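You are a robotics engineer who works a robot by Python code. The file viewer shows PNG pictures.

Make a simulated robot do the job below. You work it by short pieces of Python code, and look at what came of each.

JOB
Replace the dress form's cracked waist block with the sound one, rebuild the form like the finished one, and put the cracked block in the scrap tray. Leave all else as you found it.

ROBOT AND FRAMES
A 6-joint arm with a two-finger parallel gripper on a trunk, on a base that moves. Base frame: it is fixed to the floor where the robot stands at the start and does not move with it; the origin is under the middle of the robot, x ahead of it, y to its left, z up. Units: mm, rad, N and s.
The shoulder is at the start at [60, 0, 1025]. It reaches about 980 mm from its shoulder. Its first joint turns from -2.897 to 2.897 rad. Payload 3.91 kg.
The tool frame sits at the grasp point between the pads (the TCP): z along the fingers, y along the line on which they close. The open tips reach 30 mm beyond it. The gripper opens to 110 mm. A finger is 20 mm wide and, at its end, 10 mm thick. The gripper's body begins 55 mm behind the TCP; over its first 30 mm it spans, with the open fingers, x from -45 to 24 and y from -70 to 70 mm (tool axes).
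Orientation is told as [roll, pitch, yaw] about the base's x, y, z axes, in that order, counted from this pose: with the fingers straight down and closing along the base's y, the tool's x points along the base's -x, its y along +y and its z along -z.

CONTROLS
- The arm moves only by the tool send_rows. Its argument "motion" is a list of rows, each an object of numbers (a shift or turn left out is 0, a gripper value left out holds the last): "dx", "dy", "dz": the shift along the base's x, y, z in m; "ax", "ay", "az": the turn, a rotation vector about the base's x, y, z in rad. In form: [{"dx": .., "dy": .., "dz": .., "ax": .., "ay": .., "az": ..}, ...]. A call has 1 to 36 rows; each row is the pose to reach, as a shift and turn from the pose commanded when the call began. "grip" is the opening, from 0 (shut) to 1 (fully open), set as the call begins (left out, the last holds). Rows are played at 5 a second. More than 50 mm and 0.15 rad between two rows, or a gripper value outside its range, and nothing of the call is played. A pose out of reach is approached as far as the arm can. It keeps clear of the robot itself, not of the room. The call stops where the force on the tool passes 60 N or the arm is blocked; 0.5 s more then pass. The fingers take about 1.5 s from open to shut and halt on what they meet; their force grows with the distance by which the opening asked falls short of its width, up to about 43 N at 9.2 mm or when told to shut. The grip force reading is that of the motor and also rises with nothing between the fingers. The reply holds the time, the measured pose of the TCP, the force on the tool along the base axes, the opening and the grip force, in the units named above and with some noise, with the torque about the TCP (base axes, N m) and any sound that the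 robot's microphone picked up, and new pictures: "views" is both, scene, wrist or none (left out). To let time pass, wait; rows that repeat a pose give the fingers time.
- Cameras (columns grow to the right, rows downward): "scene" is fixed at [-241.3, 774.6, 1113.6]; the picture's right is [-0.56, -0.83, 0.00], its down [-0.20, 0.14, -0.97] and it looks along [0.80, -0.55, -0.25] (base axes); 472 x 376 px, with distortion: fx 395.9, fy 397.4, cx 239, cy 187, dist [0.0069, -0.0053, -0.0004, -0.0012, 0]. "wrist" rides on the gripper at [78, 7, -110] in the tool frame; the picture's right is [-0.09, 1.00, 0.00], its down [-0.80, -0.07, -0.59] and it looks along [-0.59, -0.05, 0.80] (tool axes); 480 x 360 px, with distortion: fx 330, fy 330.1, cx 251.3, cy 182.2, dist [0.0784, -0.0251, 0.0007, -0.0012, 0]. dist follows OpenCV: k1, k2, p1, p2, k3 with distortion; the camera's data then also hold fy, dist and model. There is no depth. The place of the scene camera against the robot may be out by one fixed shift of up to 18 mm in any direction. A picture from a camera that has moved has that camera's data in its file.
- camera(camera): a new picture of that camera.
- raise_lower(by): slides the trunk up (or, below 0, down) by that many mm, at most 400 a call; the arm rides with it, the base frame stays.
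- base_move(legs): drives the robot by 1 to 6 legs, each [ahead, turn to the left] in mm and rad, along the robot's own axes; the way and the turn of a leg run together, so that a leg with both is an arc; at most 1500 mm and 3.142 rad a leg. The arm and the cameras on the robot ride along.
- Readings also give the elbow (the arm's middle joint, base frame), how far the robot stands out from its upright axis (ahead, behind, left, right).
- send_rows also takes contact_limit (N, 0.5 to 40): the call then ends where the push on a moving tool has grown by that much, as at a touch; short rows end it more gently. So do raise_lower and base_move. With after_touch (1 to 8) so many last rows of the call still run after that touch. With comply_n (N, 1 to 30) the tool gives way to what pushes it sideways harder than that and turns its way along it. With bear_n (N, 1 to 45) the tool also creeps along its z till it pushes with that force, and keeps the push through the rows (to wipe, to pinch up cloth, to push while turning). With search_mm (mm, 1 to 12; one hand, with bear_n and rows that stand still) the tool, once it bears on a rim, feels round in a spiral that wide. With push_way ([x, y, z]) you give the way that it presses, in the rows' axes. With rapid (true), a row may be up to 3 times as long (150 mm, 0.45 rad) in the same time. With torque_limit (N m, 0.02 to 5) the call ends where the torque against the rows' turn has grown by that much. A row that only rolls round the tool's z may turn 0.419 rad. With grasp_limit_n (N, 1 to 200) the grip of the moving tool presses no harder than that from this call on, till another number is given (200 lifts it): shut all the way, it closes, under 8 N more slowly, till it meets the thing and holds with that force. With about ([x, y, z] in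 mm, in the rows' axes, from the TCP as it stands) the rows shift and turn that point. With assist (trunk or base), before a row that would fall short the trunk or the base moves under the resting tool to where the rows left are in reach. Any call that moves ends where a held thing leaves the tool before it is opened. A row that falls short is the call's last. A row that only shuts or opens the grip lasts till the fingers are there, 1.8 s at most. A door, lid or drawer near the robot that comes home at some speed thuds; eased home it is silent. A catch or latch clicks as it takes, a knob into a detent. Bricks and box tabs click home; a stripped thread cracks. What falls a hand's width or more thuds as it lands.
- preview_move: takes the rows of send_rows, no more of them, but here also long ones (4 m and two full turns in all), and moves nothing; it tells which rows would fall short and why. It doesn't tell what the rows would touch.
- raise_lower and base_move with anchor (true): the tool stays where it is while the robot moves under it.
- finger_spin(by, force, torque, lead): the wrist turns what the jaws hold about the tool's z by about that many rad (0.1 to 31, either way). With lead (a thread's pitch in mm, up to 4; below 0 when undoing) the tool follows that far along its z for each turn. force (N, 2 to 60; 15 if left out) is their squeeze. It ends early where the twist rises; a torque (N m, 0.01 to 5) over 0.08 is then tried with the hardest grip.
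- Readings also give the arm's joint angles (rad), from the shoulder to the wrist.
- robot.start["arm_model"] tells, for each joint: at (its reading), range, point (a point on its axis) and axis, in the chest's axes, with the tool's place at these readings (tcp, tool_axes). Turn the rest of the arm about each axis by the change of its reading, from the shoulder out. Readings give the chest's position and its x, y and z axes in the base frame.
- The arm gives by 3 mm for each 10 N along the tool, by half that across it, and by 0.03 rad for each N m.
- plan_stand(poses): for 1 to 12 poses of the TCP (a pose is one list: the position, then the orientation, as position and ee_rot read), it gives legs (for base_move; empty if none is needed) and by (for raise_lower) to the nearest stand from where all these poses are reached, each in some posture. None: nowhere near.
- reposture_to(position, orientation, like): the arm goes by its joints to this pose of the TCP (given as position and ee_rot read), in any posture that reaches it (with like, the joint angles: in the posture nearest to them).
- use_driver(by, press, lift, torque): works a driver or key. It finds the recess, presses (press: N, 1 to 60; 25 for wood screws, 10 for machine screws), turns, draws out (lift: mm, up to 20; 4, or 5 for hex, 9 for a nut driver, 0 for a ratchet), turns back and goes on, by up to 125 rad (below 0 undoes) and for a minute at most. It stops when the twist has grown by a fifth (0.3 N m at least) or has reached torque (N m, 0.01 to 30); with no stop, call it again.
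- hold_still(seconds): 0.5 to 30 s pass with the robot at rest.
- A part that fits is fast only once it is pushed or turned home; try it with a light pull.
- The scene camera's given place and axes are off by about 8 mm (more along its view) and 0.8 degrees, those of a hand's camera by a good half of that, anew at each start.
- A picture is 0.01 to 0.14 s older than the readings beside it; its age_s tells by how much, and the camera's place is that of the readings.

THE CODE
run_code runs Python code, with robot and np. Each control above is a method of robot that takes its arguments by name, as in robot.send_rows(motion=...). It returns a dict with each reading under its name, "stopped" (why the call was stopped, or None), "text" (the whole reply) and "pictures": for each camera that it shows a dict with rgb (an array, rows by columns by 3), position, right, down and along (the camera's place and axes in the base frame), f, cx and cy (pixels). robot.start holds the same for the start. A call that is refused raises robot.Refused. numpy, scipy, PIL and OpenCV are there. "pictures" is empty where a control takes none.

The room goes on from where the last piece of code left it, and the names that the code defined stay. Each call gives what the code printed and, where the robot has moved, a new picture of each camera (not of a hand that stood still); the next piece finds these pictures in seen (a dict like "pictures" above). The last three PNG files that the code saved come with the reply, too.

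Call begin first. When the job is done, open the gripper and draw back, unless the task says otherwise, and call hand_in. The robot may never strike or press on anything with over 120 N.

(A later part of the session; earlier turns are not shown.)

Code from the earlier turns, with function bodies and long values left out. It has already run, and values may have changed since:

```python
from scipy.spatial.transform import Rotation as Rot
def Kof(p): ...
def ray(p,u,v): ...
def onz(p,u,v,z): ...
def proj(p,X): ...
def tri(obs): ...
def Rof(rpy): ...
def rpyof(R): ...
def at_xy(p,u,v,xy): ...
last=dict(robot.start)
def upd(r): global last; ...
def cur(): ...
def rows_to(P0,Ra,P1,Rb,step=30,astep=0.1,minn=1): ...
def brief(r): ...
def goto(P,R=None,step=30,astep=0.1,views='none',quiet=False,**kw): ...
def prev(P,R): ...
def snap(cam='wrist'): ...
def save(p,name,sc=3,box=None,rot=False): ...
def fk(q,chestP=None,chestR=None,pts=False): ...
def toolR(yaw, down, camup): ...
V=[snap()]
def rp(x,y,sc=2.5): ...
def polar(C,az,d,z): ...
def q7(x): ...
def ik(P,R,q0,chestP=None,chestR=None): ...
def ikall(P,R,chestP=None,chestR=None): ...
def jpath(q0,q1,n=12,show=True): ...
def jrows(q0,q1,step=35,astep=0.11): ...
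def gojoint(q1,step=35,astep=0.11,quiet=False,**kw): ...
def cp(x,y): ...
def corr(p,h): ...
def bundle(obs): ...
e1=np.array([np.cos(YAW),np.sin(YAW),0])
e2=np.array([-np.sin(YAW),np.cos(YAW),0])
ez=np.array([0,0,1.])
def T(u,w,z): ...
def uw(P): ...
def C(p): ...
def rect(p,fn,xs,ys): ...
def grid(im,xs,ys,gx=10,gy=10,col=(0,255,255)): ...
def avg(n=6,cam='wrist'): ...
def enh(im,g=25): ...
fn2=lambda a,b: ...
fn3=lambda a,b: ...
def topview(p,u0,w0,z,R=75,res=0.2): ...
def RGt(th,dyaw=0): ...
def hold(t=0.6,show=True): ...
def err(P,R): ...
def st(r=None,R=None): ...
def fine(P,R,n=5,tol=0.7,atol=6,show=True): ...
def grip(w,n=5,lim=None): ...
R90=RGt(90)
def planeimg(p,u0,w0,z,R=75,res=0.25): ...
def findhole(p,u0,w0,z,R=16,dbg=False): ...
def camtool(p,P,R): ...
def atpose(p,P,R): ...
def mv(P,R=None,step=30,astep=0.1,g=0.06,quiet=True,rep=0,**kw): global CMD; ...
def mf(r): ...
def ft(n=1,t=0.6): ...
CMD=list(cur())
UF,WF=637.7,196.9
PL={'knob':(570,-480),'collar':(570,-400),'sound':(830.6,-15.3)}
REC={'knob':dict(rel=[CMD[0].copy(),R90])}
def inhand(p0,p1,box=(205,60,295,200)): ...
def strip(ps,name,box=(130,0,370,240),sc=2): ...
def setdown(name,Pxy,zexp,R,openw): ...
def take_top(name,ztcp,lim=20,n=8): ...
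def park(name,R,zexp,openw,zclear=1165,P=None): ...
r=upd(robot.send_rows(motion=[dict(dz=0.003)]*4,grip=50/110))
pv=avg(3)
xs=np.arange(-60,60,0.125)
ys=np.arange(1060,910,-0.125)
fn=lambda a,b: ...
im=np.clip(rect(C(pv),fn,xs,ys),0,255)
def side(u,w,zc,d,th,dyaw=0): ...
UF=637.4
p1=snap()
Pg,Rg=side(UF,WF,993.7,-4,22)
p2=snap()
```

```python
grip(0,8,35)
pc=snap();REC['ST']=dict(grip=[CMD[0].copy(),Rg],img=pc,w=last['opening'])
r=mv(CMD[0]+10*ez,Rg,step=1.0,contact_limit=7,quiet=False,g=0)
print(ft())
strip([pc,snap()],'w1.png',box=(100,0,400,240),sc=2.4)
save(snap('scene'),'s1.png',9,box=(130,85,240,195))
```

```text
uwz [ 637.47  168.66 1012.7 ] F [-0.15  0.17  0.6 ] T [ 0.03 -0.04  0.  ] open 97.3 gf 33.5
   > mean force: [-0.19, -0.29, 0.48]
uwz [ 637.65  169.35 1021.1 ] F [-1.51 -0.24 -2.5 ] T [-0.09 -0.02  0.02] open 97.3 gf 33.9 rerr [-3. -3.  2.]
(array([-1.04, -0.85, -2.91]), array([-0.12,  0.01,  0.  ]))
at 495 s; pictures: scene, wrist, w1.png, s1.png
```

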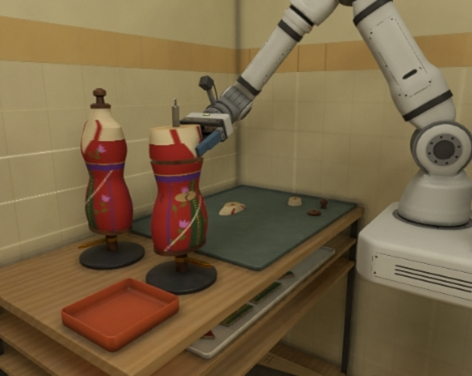

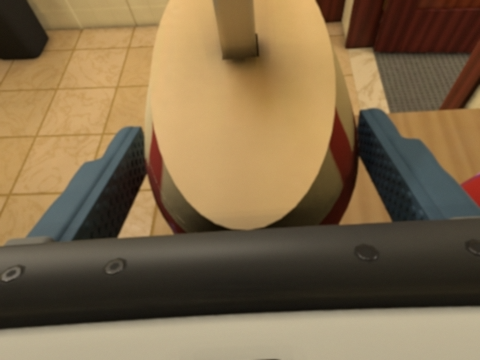

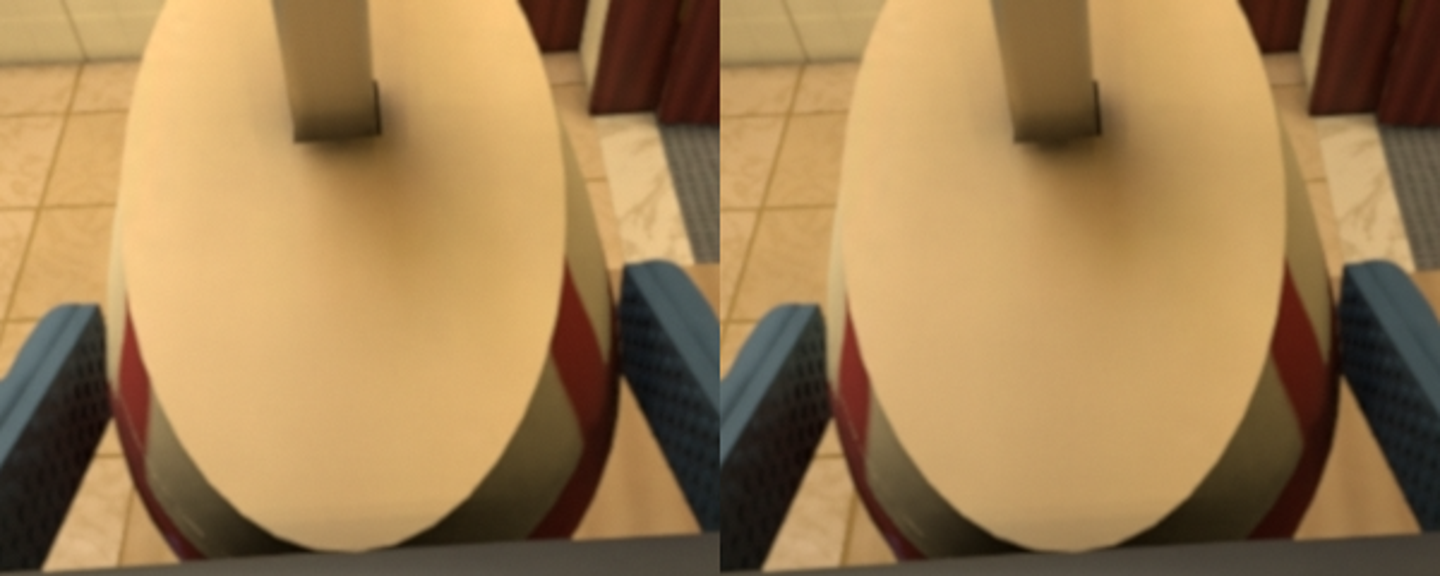

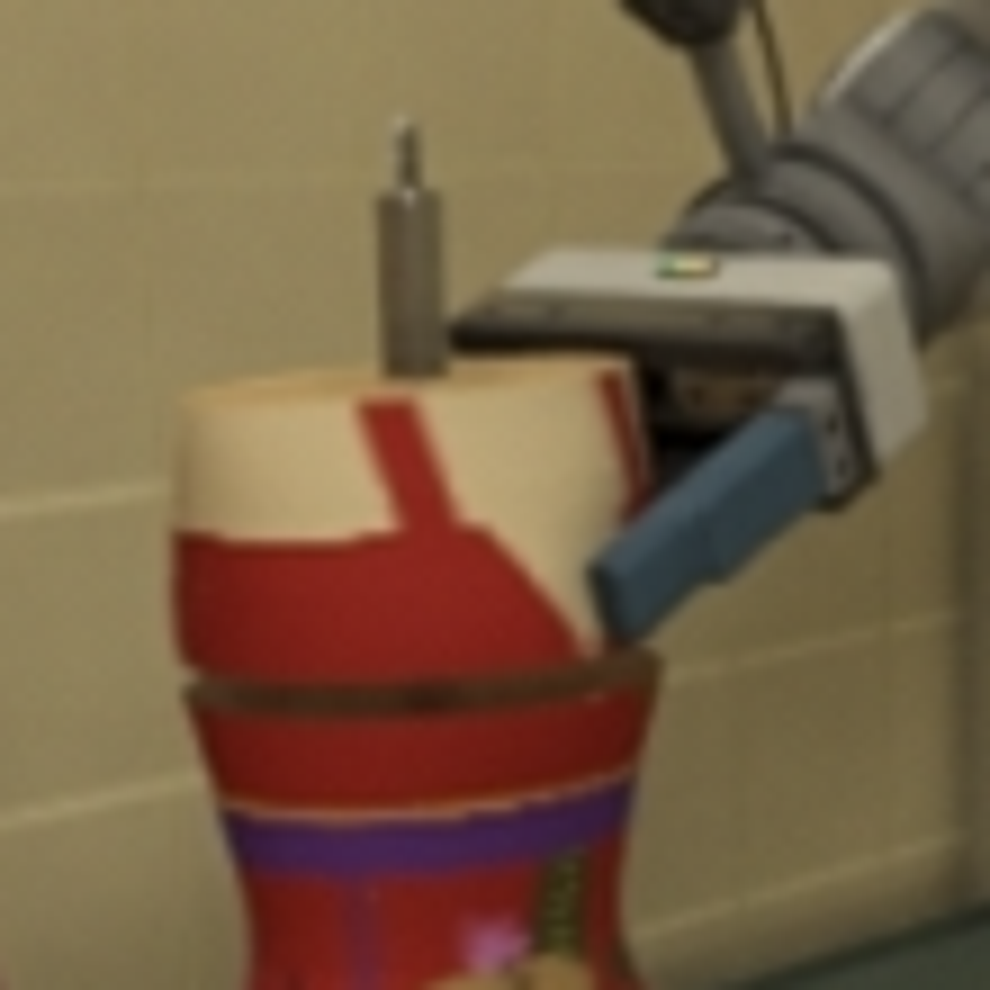

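```python
Pg=REC['ST']['grip'][0].copy()
ims=[]
for dz in (45,80,113):
    r=mv(Pg+dz*ez,Rg,step=3,contact_limit=3.5,quiet=False,g=0)
    print(ft());ims.append(snap())
    if r['stopped']: break
strip(ims,'w1.png',box=(130,0,370,240),sc=2)
save(snap('scene'),'s1.png',8,box=(130,40,250,170))
```

```text
uwz [ 636.52  168.73 1056.9 ] F [-2.46 -0.7  -3.  ] T [-0.1  -0.02  0.01] open 97.3 gf 33.6 rerr [-2. -3.  1.]
(array([-0.55, -0.75, -2.88]), array([-0.09,  0.03,  0.03]))
uwz [ 637.19  168.78 1092.8 ] F [ 0.12 -0.48 -3.3 ] T [-0.07  0.01  0.01] open 97.3 gf 33.8 rerr [1. 1. 0.]
(array([ 0.  ,  0.27, -2.18]), array([-0.08, -0.02, -0.02]))
uwz [ 637.68  169.44 1125.  ] F [-0.62 -0.18 -1.5 ] T [-0.07  0.01  0.  ] open 97.3 gf 33.9 rerr [0. 1. 2.]
(array([ 0.32,  0.1 , -2.36]), array([-0.09, -0.03,  0.04]))
at 505 s; pictures: scene, wrist, w1.png, s1.png
```

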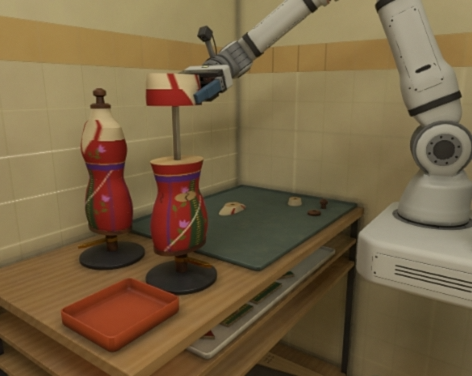

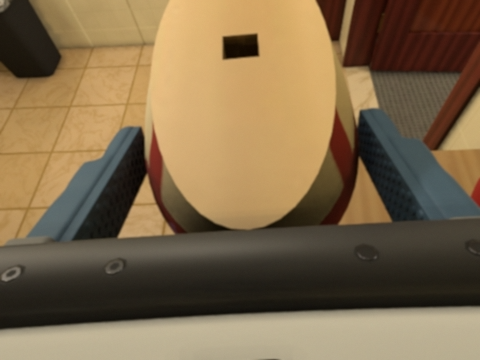

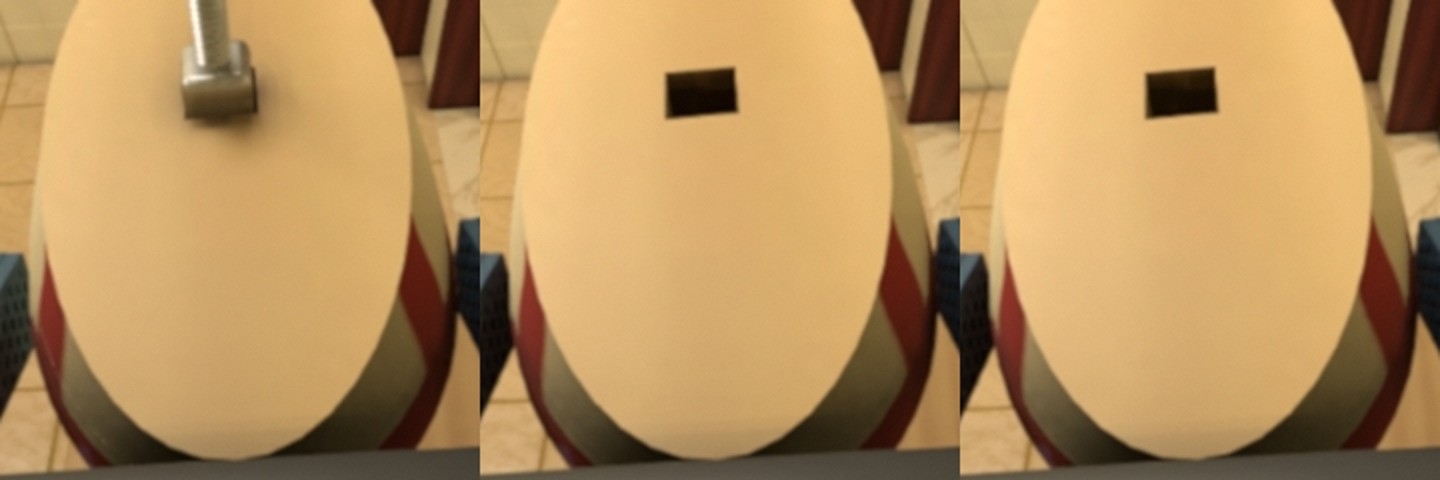

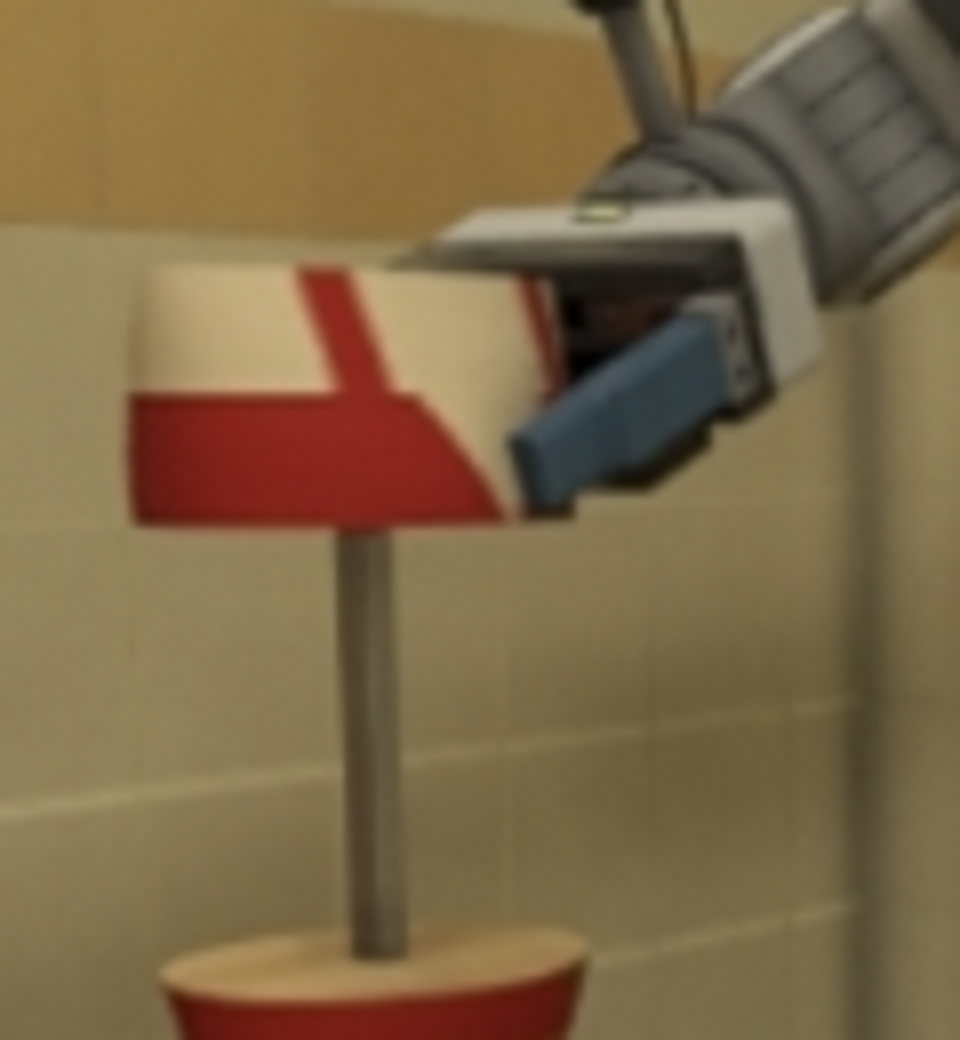

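```python
def ease(P,R=None,vmax=20,g=0.06,**kw):
    global CMD
    P=np.array(P,float);R=CMD[1] if R is None else R
    d=P-CMD[0];rv=Rot.from_matrix(R@CMD[1].T).as_rotvec()
    n=int(np.clip(np.ceil(1.57*np.linalg.norm(d)/vmax),4,36))
    rows=[]
    for k in range(1,n+1):
        f=(1-np.cos(np.pi*k/n))/2
        rows.append(dict(dx=d[0]*f/1e3,dy=d[1]*f/1e3,dz=d[2]*f/1e3,ax=rv[0]*f,ay=rv[1]*f,az=rv[2]*f))
    r=upd(robot.send_rows(motion=rows,**kw));p,r_=cur()
    if r['stopped'] or 'out of reach' in r['text'] or np.linalg.norm(p-P)>6: CMD=[p,r_];st(r,R)
    else: CMD=[P+g*(p-P),R]
    return r
mv(Pg+145*ez,Rg,step=3,contact_limit=3.5,quiet=False,g=0)
Pd,_=side(*PL['ST'],724+4.2,-4,22)
ease(np.r_[Pd[:2],(Pg+145*ez)[2]],vmax=15)
ease(Pd+20*ez,vmax=20)
st(last,Rg)
strip([REC['ST']['img'],snap()],'w1.png',box=(100,0,400,240),sc=2.4)
```

```text
uwz [ 637.95  169.55 1156.7 ] F [ 0.2 -0.3 -2.7] T [-0.09  0.01  0.  ] open 97.3 gf 33.8 rerr [4. 1. 2.]
uwz [706.64 -48.45 768.1 ] F [ 0.38  0.38 -1.4 ] T [-0.06 -0.03 -0.01] open 97.3 gf 34.1 rerr [ 4.  1. -1.]
at 519 s; pictures: scene, wrist, w1.png
```

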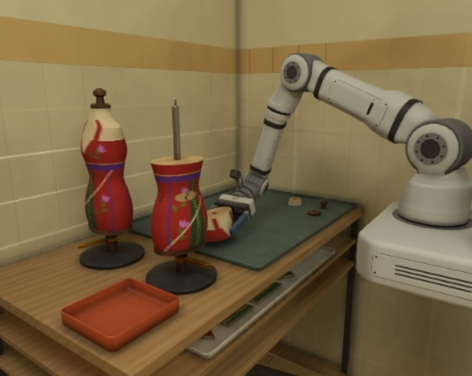

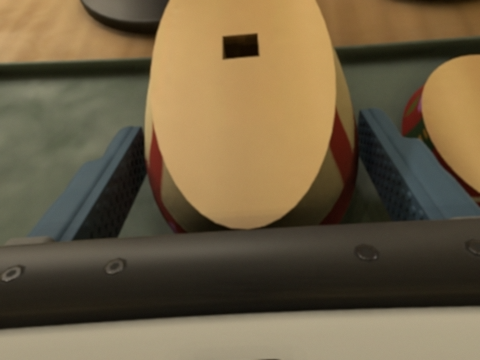

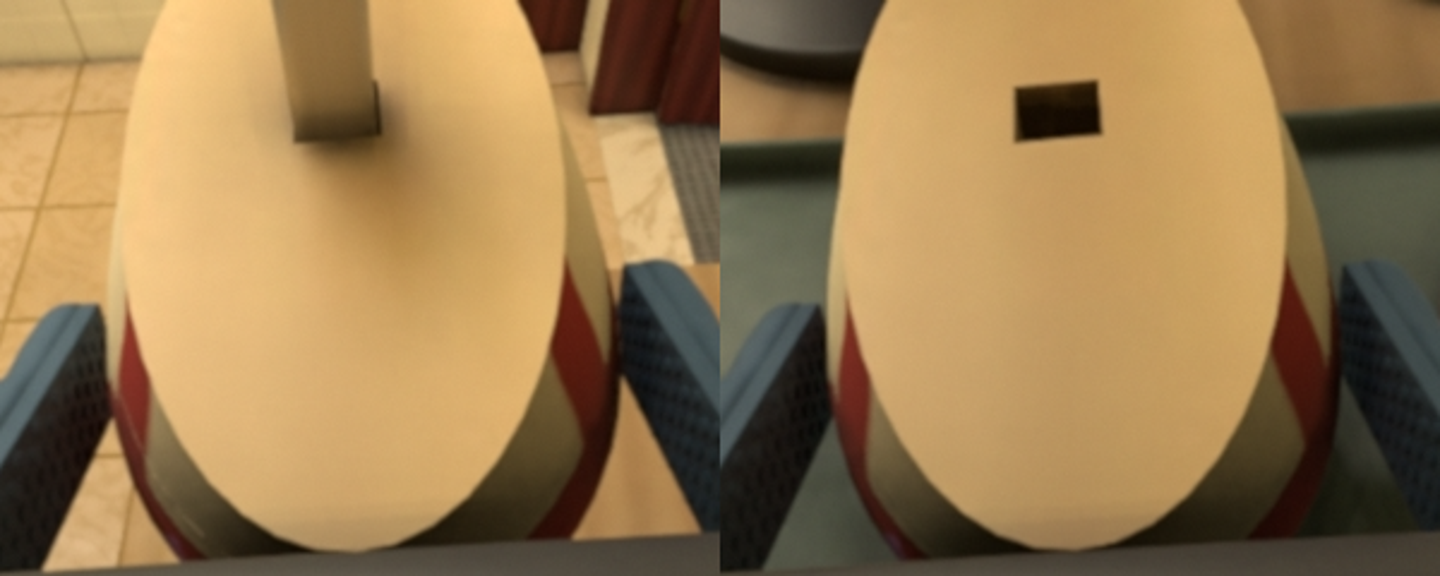

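```python
def setdown2(name,Pd,R,openw,cl=2.5):
    r=mv(Pd+5*ez,R,step=4,contact_limit=3)
    if not r['stopped']: r=mv(Pd-4*ez,R,step=0.5,contact_limit=cl)
    F,Tq=ft();print('set down',uw(CMD[0]),'expected',uw(Pd),'F',F,Tq,bool(r['stopped']))
    REC[name]['rel']=[CMD[0].copy(),R];REC[name]['img_rel']=snap()
    return bool(r['stopped'])
def release(name,openw):
    w=last['opening']
    upd(robot.send_rows(motion=[dict(dx=0)]*3,grip=min(1,(w+5)/110)))
    upd(robot.send_rows(motion=[dict(dx=0)]*3,grip=min(1,openw/110)))
    REC[name]['img_open']=snap()
    strip([REC[name]['img'],REC[name]['img_rel'],REC[name]['img_open']],'w1.png',box=(120,0,380,240),sc=2)
if setdown2('ST',Pd,Rg,110,3): release('ST',110)
```

```text
uwz [706.93 -48.03 747.7 ] F [-0.39 -0.16 -2.3 ] T [-0.02 -0.01 -0.02] open 97.3 gf 33.7 rerr [3. 0. 2.]
   > stopped in row 13: the force on the tool changed by as much as was asked; the commanded pose now lies on the row's line, as far along as the tool got
set down [706.   -48.07 747.7 ] expected [706.   -48.07 748.71] F [ 0.12 -0.02 -1.99] [-0.05 -0.04  0.  ] True
at 526 s; pictures: scene, wrist, w1.png
```

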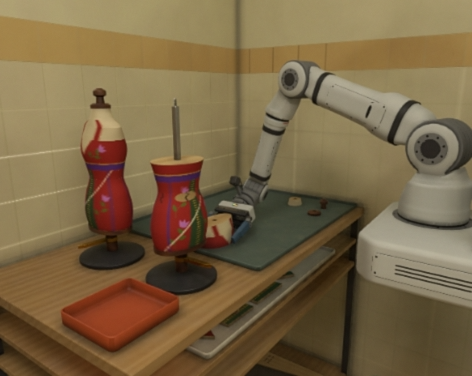

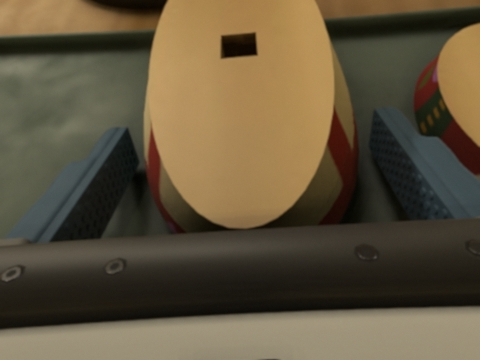

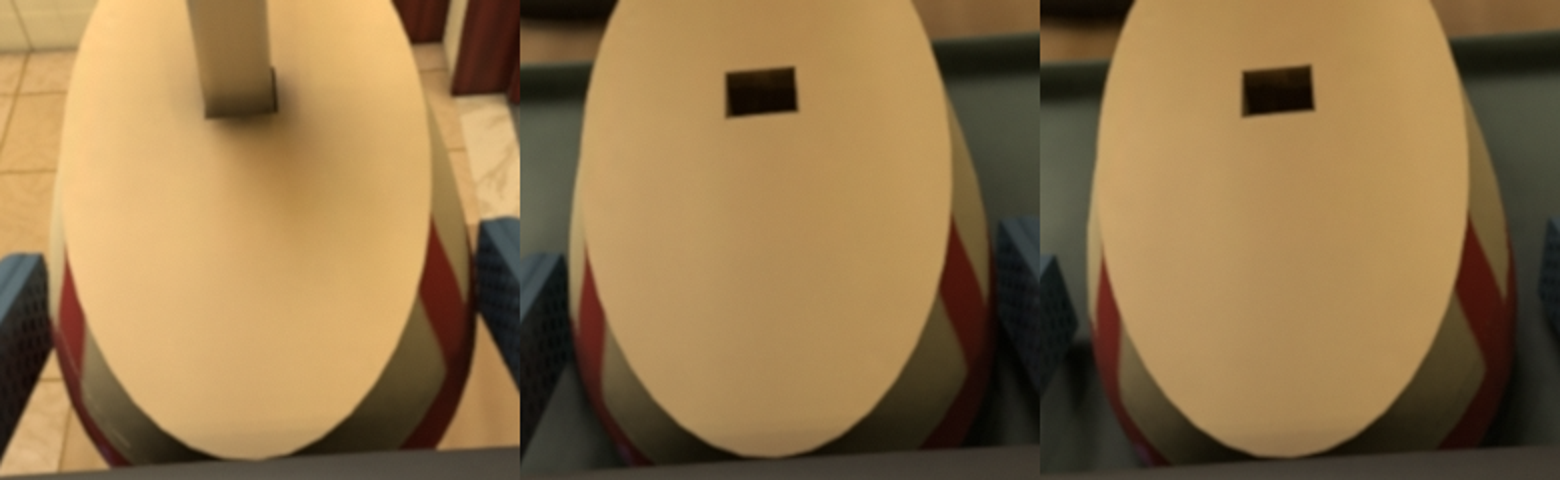

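```python
mv(CMD[0]+T(0,-40,3),Rg,step=5,contact_limit=3)
mv(CMD[0]+T(0,-50,40),Rg,step=15)
mv(T(690,-130,900),Rg)
ZB={'B6':969.3,'B7':949.1,'B8':928.9,'CR':908.7}
def take_side(name,openw,lim=25,d=10,m=3.5):
    Pg,Rg=side(UF,WF,ZB[name]+m,d,22)
    upd(robot.send_rows(motion=[dict(dx=0)]*2,grip=openw/110))
    mv(Pg+T(0,-120,10),Rg)
    mv(Pg+T(0,-45,0),Rg,step=15)
    r=mv(Pg,Rg,step=4,contact_limit=2.5,quiet=False)
    if r['stopped']: return False
    p0=snap()
    grip(0,8,lim)
    pc=snap();REC[name]=dict(grip=[CMD[0].copy(),Rg],img=pc,w=last['opening'],d=d,m=m)
    r=mv(CMD[0]+10*ez,Rg,step=1.5,contact_limit=4,quiet=False,g=0)
    print(ft())
    strip([p0,pc,snap()],'w1.png',box=(110,0,400,240),sc=1.8)
    save(snap('scene'),'s1.png',8,box=(130,110,240,220))
take_side('B6',110)
```

```text
uwz [638.07 182.28 992.7 ] F [-0.02 -0.32 -0.7 ] T [0.   0.01 0.  ] open 109.9 gf 0.0 rerr [4. 0. 3.]
uwz [637.65 181.81 991.8 ] F [-2.13  0.35  0.1 ] T [-0.03 -0.02  0.04] open 97.6 gf 23.7
   > mean force: [-1.69, -0.44, -0.06]
uwz [ 637.51  181.98 1002.4 ] F [-1.22 -0.58 -1.4 ] T [-0.01 -0.01 -0.03] open 97.6 gf 23.5 rerr [2. 2. 5.]
(array([-0.45, -0.22, -1.13]), array([ 0.  ,  0.01, -0.01]))
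at 543 s; pictures: scene, wrist, w1.png, s1.png
```

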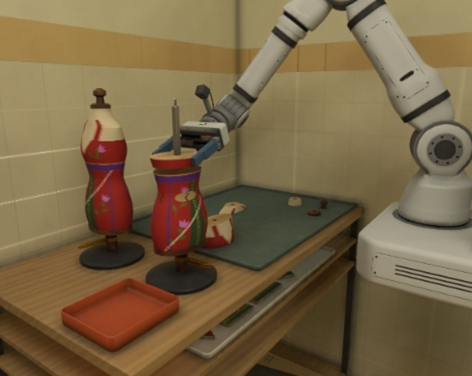

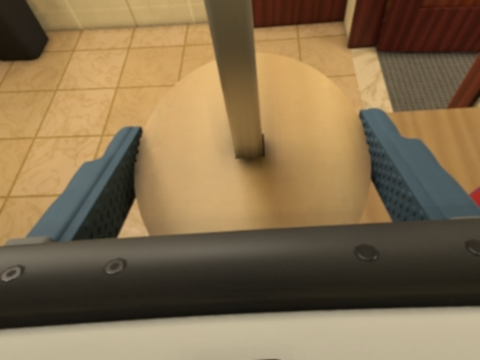

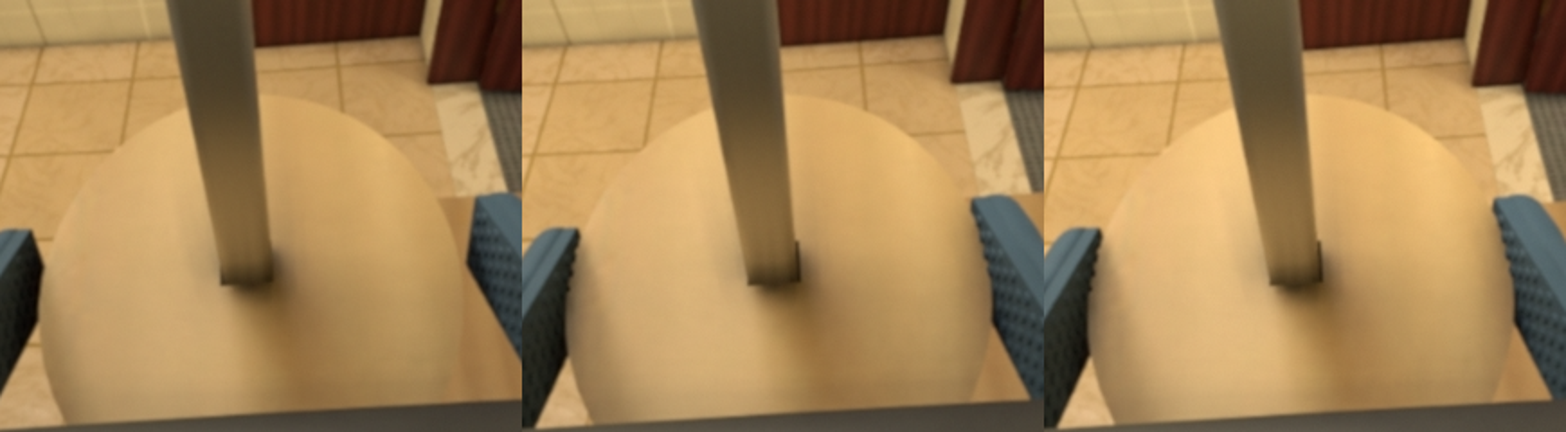

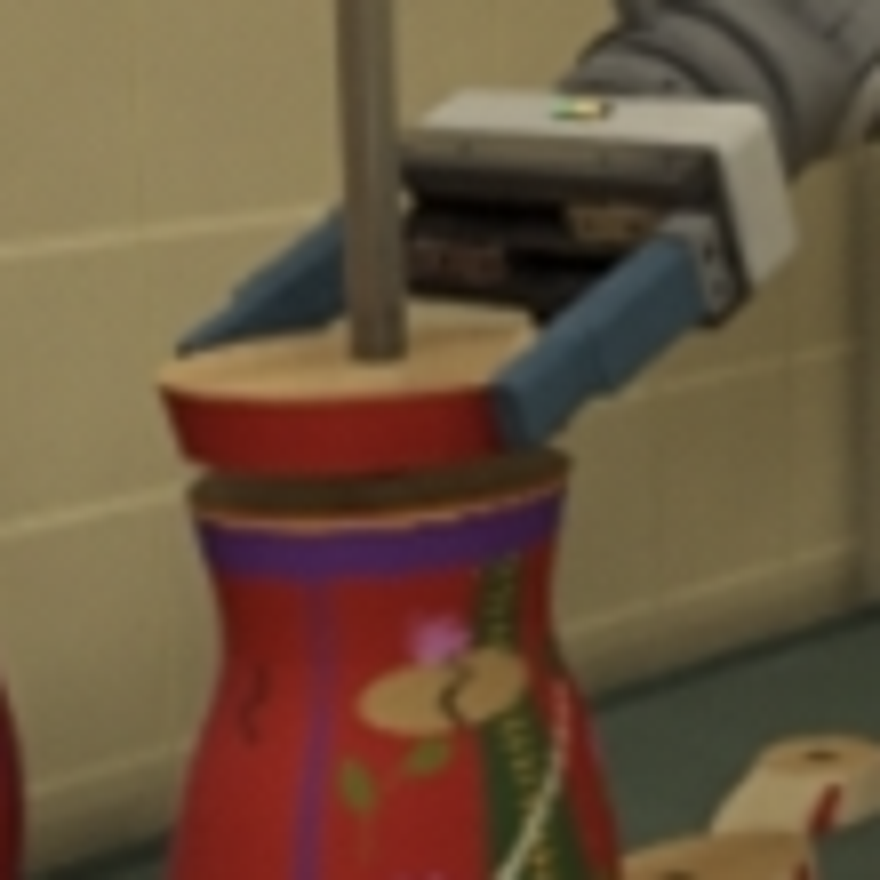

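```python
def park_side(name,openw):
    Rg=REC[name]['grip'][1]
    top=1130-ZB[name]+REC[name]['grip'][0][2]
    P=CMD[0].copy()
    r=mv(np.r_[P[:2],top-45],Rg,step=5,contact_limit=3.5,g=0,quiet=False)
    if r['stopped']: return False
    REC[name]['img_top']=snap();REC[name]['top']=CMD[0].copy()
    r=mv(np.r_[P[:2],top],Rg,step=5,contact_limit=3.5,g=0)
    if r['stopped']: return False
    REC[name]['img_free']=snap()
    Pd,_=side(*PL[name],724+REC[name]['m'],REC[name]['d'],22)
    ease(np.r_[Pd[:2],top],vmax=30)
    ease(Pd+20*ez,vmax=30)
    if not setdown2(name,Pd,Rg,openw): return False
    release(name,openw)
    strip([REC[name]['img_top'],REC[name]['img_free']],'w2.png',box=(150,40,350,220),sc=3.5)
    mv(CMD[0]+T(0,-10,35),Rg,step=6,contact_limit=3)
    mv(CMD[0]+T(0,0,120),Rg)
    return True
UF=636.8
mv(CMD[0]-0.6*e1,Rg,g=0)
park_side('B6',110)
```

```text
uwz [ 637.97  183.08 1109.1 ] F [-0.02  0.22 -1.1 ] T [ 0.01  0.02 -0.02] open 97.6 gf 23.2 rerr [2. 1. 1.]
uwz [ 706.15 -203.8   746.9 ] F [-0.74  0.31  1.7 ] T [ 0.   -0.04 -0.02] open 97.6 gf 23.5 rerr [3. 0. 3.]
   > stopped in row 16: the force on the tool changed by as much as was asked; the commanded pose now lies on the row's line, as far along as the tool got
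set down [ 706.02 -204.05  746.9 ] expected [ 706.   -204.07  748.01] F [-0.53  0.1   1.14] [ 0.04 -0.06 -0.02] True
at 570 s; pictures: scene, wrist, w1.png, w2.png
```

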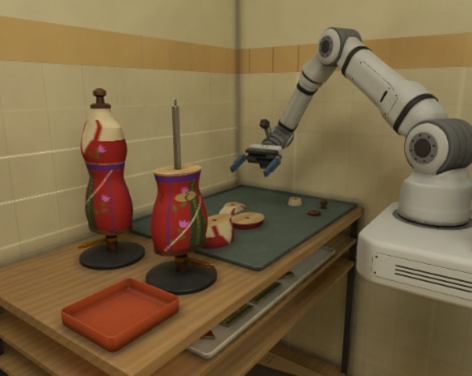

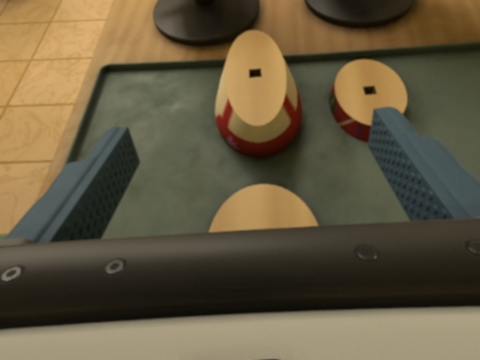

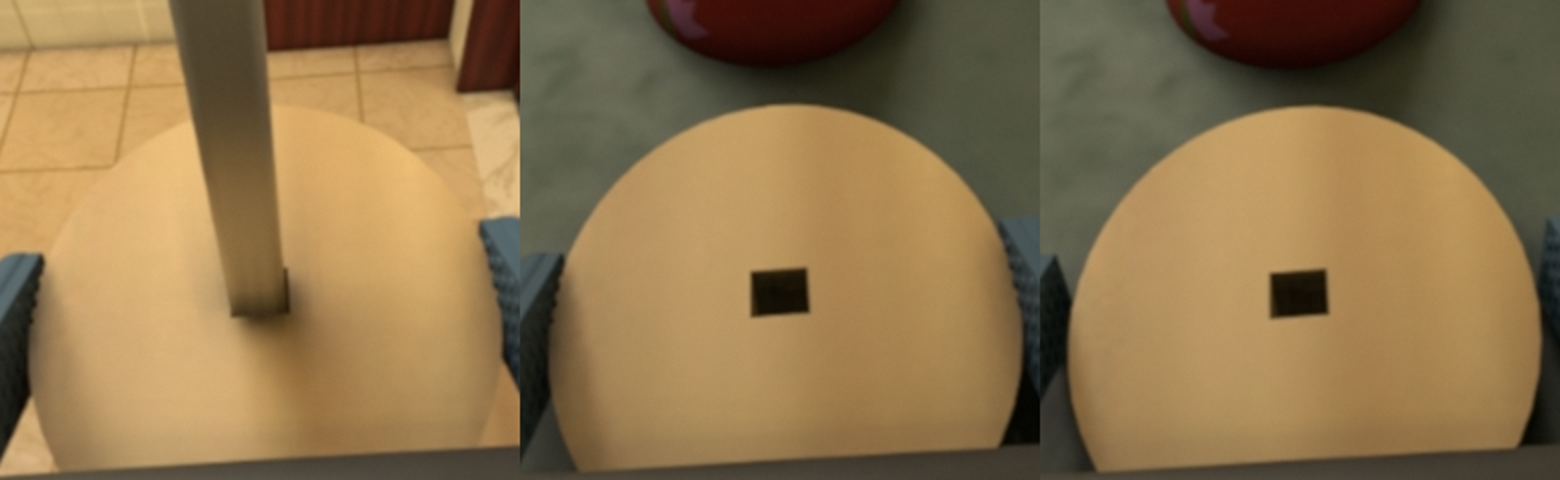

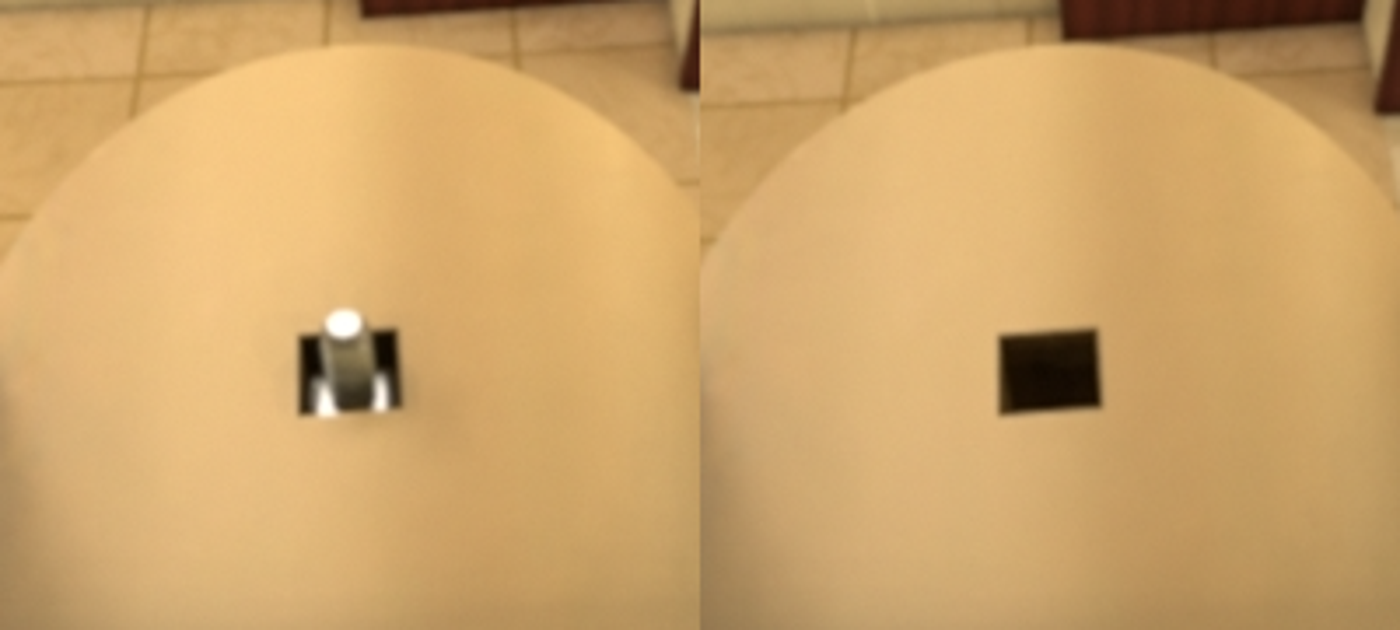

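```python
take_side('B7',104)
```

```text
uwz [637.34 183.13 972.1 ] F [ 0.42 -0.29 -0.6 ] T [0.01 0.02 0.01] open 103.8 gf 0.1 rerr [1. 0. 1.]
uwz [637.01 183.38 973.3 ] F [-0.26 -0.11  1.6 ] T [ 0.02  0.   -0.04] open 87.0 gf 25.3
   > mean force: [-0.06, 0.06, 0.85]
uwz [637.59 183.46 974.4 ] F [ 1.71  1.24 -0.1 ] T [ 0.01 -0.01 -0.04] open 87.0 gf 25.3 rerr [0. 1. 0.]
   > stopped in row 4: the force on the tool changed by as much as was asked; the commanded pose now lies on the row's line, as far along as the tool got
(array([2.11, 1.34, 0.53]), array([ 0.05, -0.03, -0.07]))
at 582 s; pictures: scene, wrist, w1.png, s1.png
```

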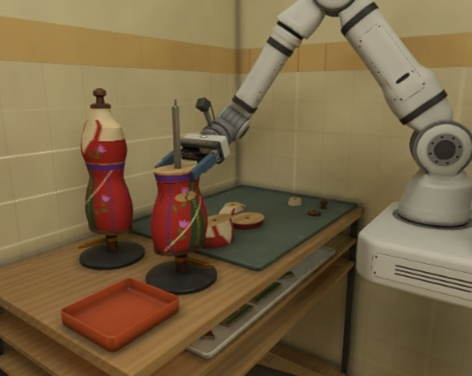

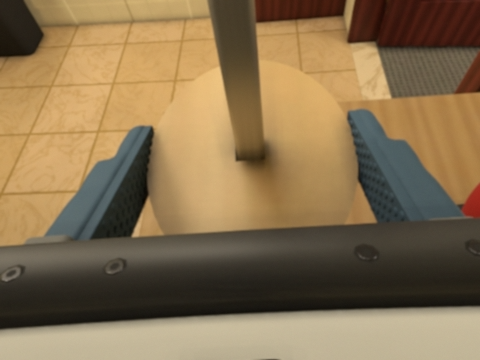

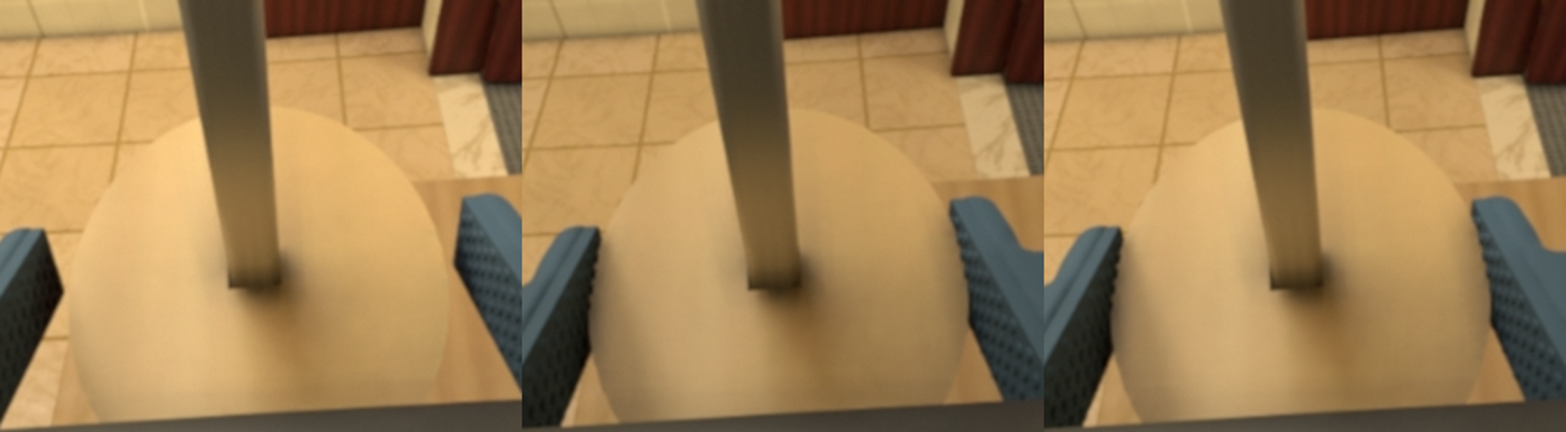

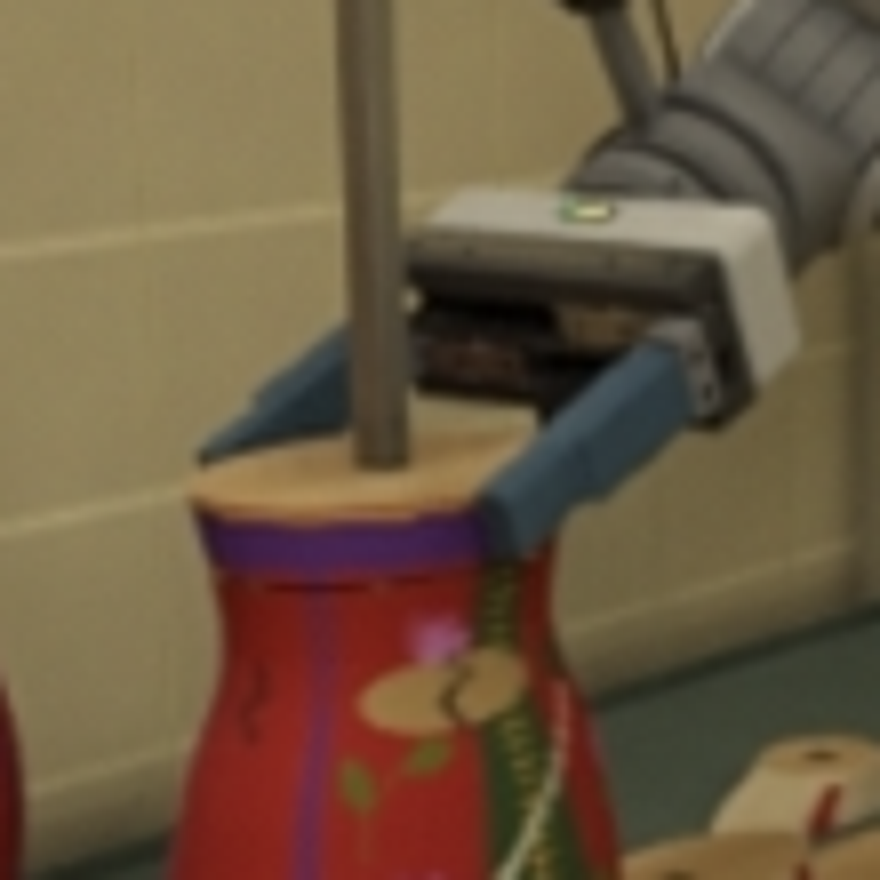

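```python
def slide(z,R,step=5,cl=4,tries=8,seg=45):
    for i in range(tries+8):
        dz=z-CMD[0][2]
        if abs(dz)<0.2: return True
        r=mv(CMD[0]+np.clip(dz,-seg,seg)*ez,R,step=step,contact_limit=cl,g=0)
        F,Tq=ft(1,0.5)
        print('  z %.1f'%CMD[0][2],uw(CMD[0])[:2],'F',F,'T',Tq,'stop' if r['stopped'] else '')
        lat=np.array([F[0],F[1],0]);lat[np.abs(lat)<0.7]=0
        if np.any(lat): mv(CMD[0]+T(*np.clip(lat/6,-0.5,0.5)),R,g=0)
        elif r['stopped']:
            tries-=3
        if r['stopped']: tries-=1
        if tries<=0: return False
    return False
mv(CMD[0]+T(0.4,0.4,0),Rg,g=0)
print(slide(985,Rg,step=1.5))
save(snap('scene'),'s1.png',8,box=(130,110,240,220))
```

```text
z 985.0 [637.23 183.25] F [-0.3  -0.35 -0.71] T [-0.02 -0.01 -0.01] 
True
at 585 s; pictures: scene, wrist, s1.png
```

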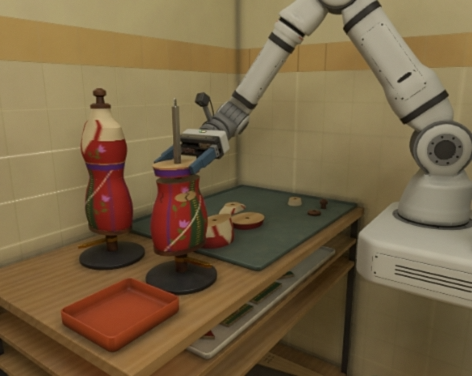

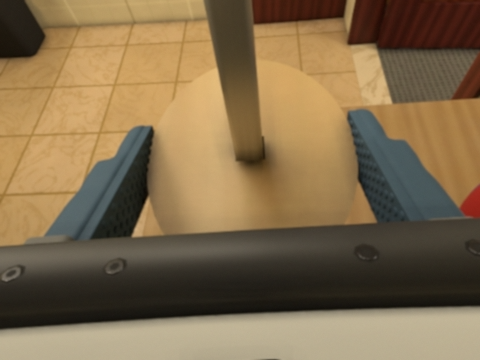

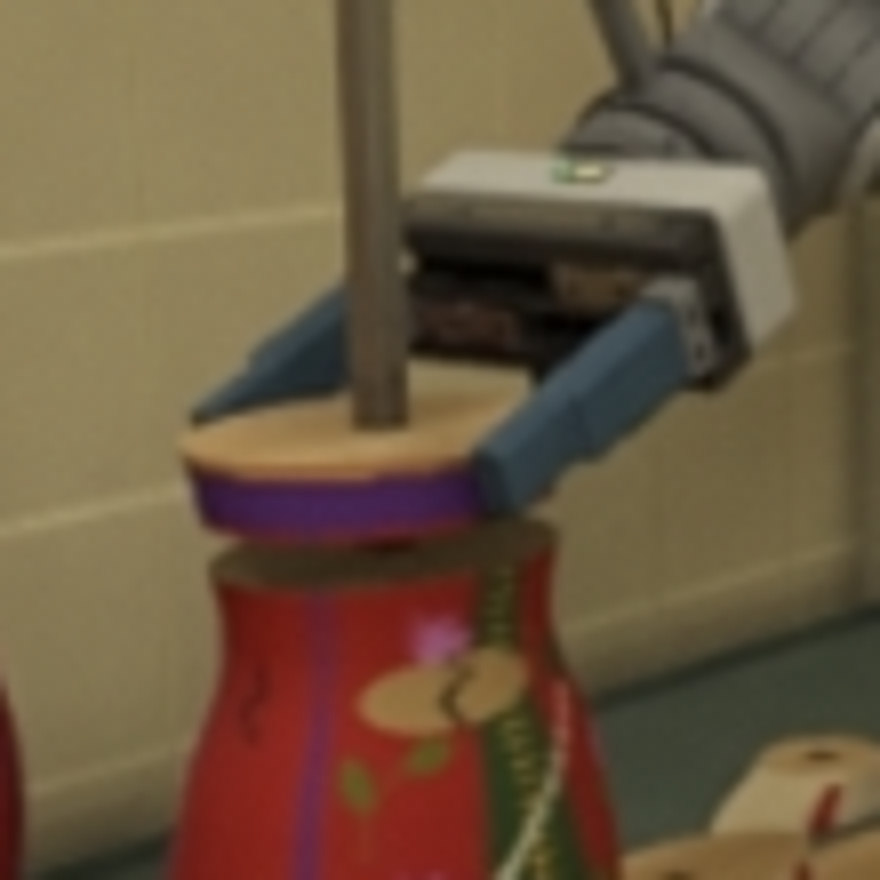

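```python
def park_side(name,openw):
    Rg=REC[name]['grip'][1]
    top=1130-ZB[name]+REC[name]['grip'][0][2]
    if not slide(top-45,Rg): return False
    REC[name]['img_top']=snap();REC[name]['top']=CMD[0].copy()
    if not slide(top,Rg): return False
    REC[name]['img_free']=snap()
    Pd,_=side(*PL[name],724+REC[name]['m']-0.8,REC[name]['d'],22)
    ease(np.r_[Pd[:2],top],vmax=30)
    ease(Pd+20*ez,vmax=30)
    if not setdown2(name,Pd,Rg,openw): return False
    release(name,openw)
    strip([REC[name]['img'],REC[name]['img_rel'],REC[name]['img_open']],'w3.png',box=(120,0,380,240),sc=2)
    mv(CMD[0]+T(0,-10,35),Rg,step=6,contact_limit=3)
    mv(CMD[0]+T(0,0,120),Rg)
    return True
UF=637.1
if park_side('B7',102):
    take_side('B8',95,m=4)
```

```text
z 1030.0 [637.23 183.25] F [-0.68 -0.59 -0.59] T [-0.02  0.03  0.02] 
  z 1075.0 [637.23 183.25] F [-0.2   0.32 -0.66] T [ 0.01  0.02 -0.02] 
  z 1108.9 [637.23 183.25] F [ 0.21 -2.09 -1.27] T [-0.05  0.   -0.03] 
  z 1153.9 [637.23 182.9 ] F [ 0.11 -0.25 -0.33] T [-0.01 -0.01 -0.03] 
uwz [576.04 -33.38 746.8 ] F [ 0.6 -0.9  0.8] T [ 0.07 -0.01 -0.04] open 87.0 gf 25.2 rerr [2. 2. 1.]
   > stopped in row 14: the force on the tool changed by as much as was asked; the commanded pose now lies on the row's line, as far along as the tool got
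set down [575.99 -34.06 746.8 ] expected [576.   -34.07 747.21] F [ 0.22 -0.48  1.06] [0.01 0.03 0.  ] True
uwz [636.56 182.81 954.4 ] F [-1.05  0.33  0.  ] T [-0.02  0.01  0.  ] open 94.7 gf 0.0 rerr [ 1. -2.  3.]
uwz [636.91 182.88 953.9 ] F [-0.21  0.52  0.6 ] T [0.02 0.01 0.01] open 78.4 gf 22.3
   > mean force: [-0.21, 0.02, 0.45]
uwz [637.   181.54 964.4 ] F [ 0.55 -0.23 -1.  ] T [ 0.03  0.01 -0.01] open 78.4 gf 22.7 rerr [ 1. -2.  5.]
(array([-0.23, -0.33, -0.75]), array([-0.02, -0.  , -0.03]))
at 626 s; pictures: scene, wrist, w3.png, w1.png, s1.png
```

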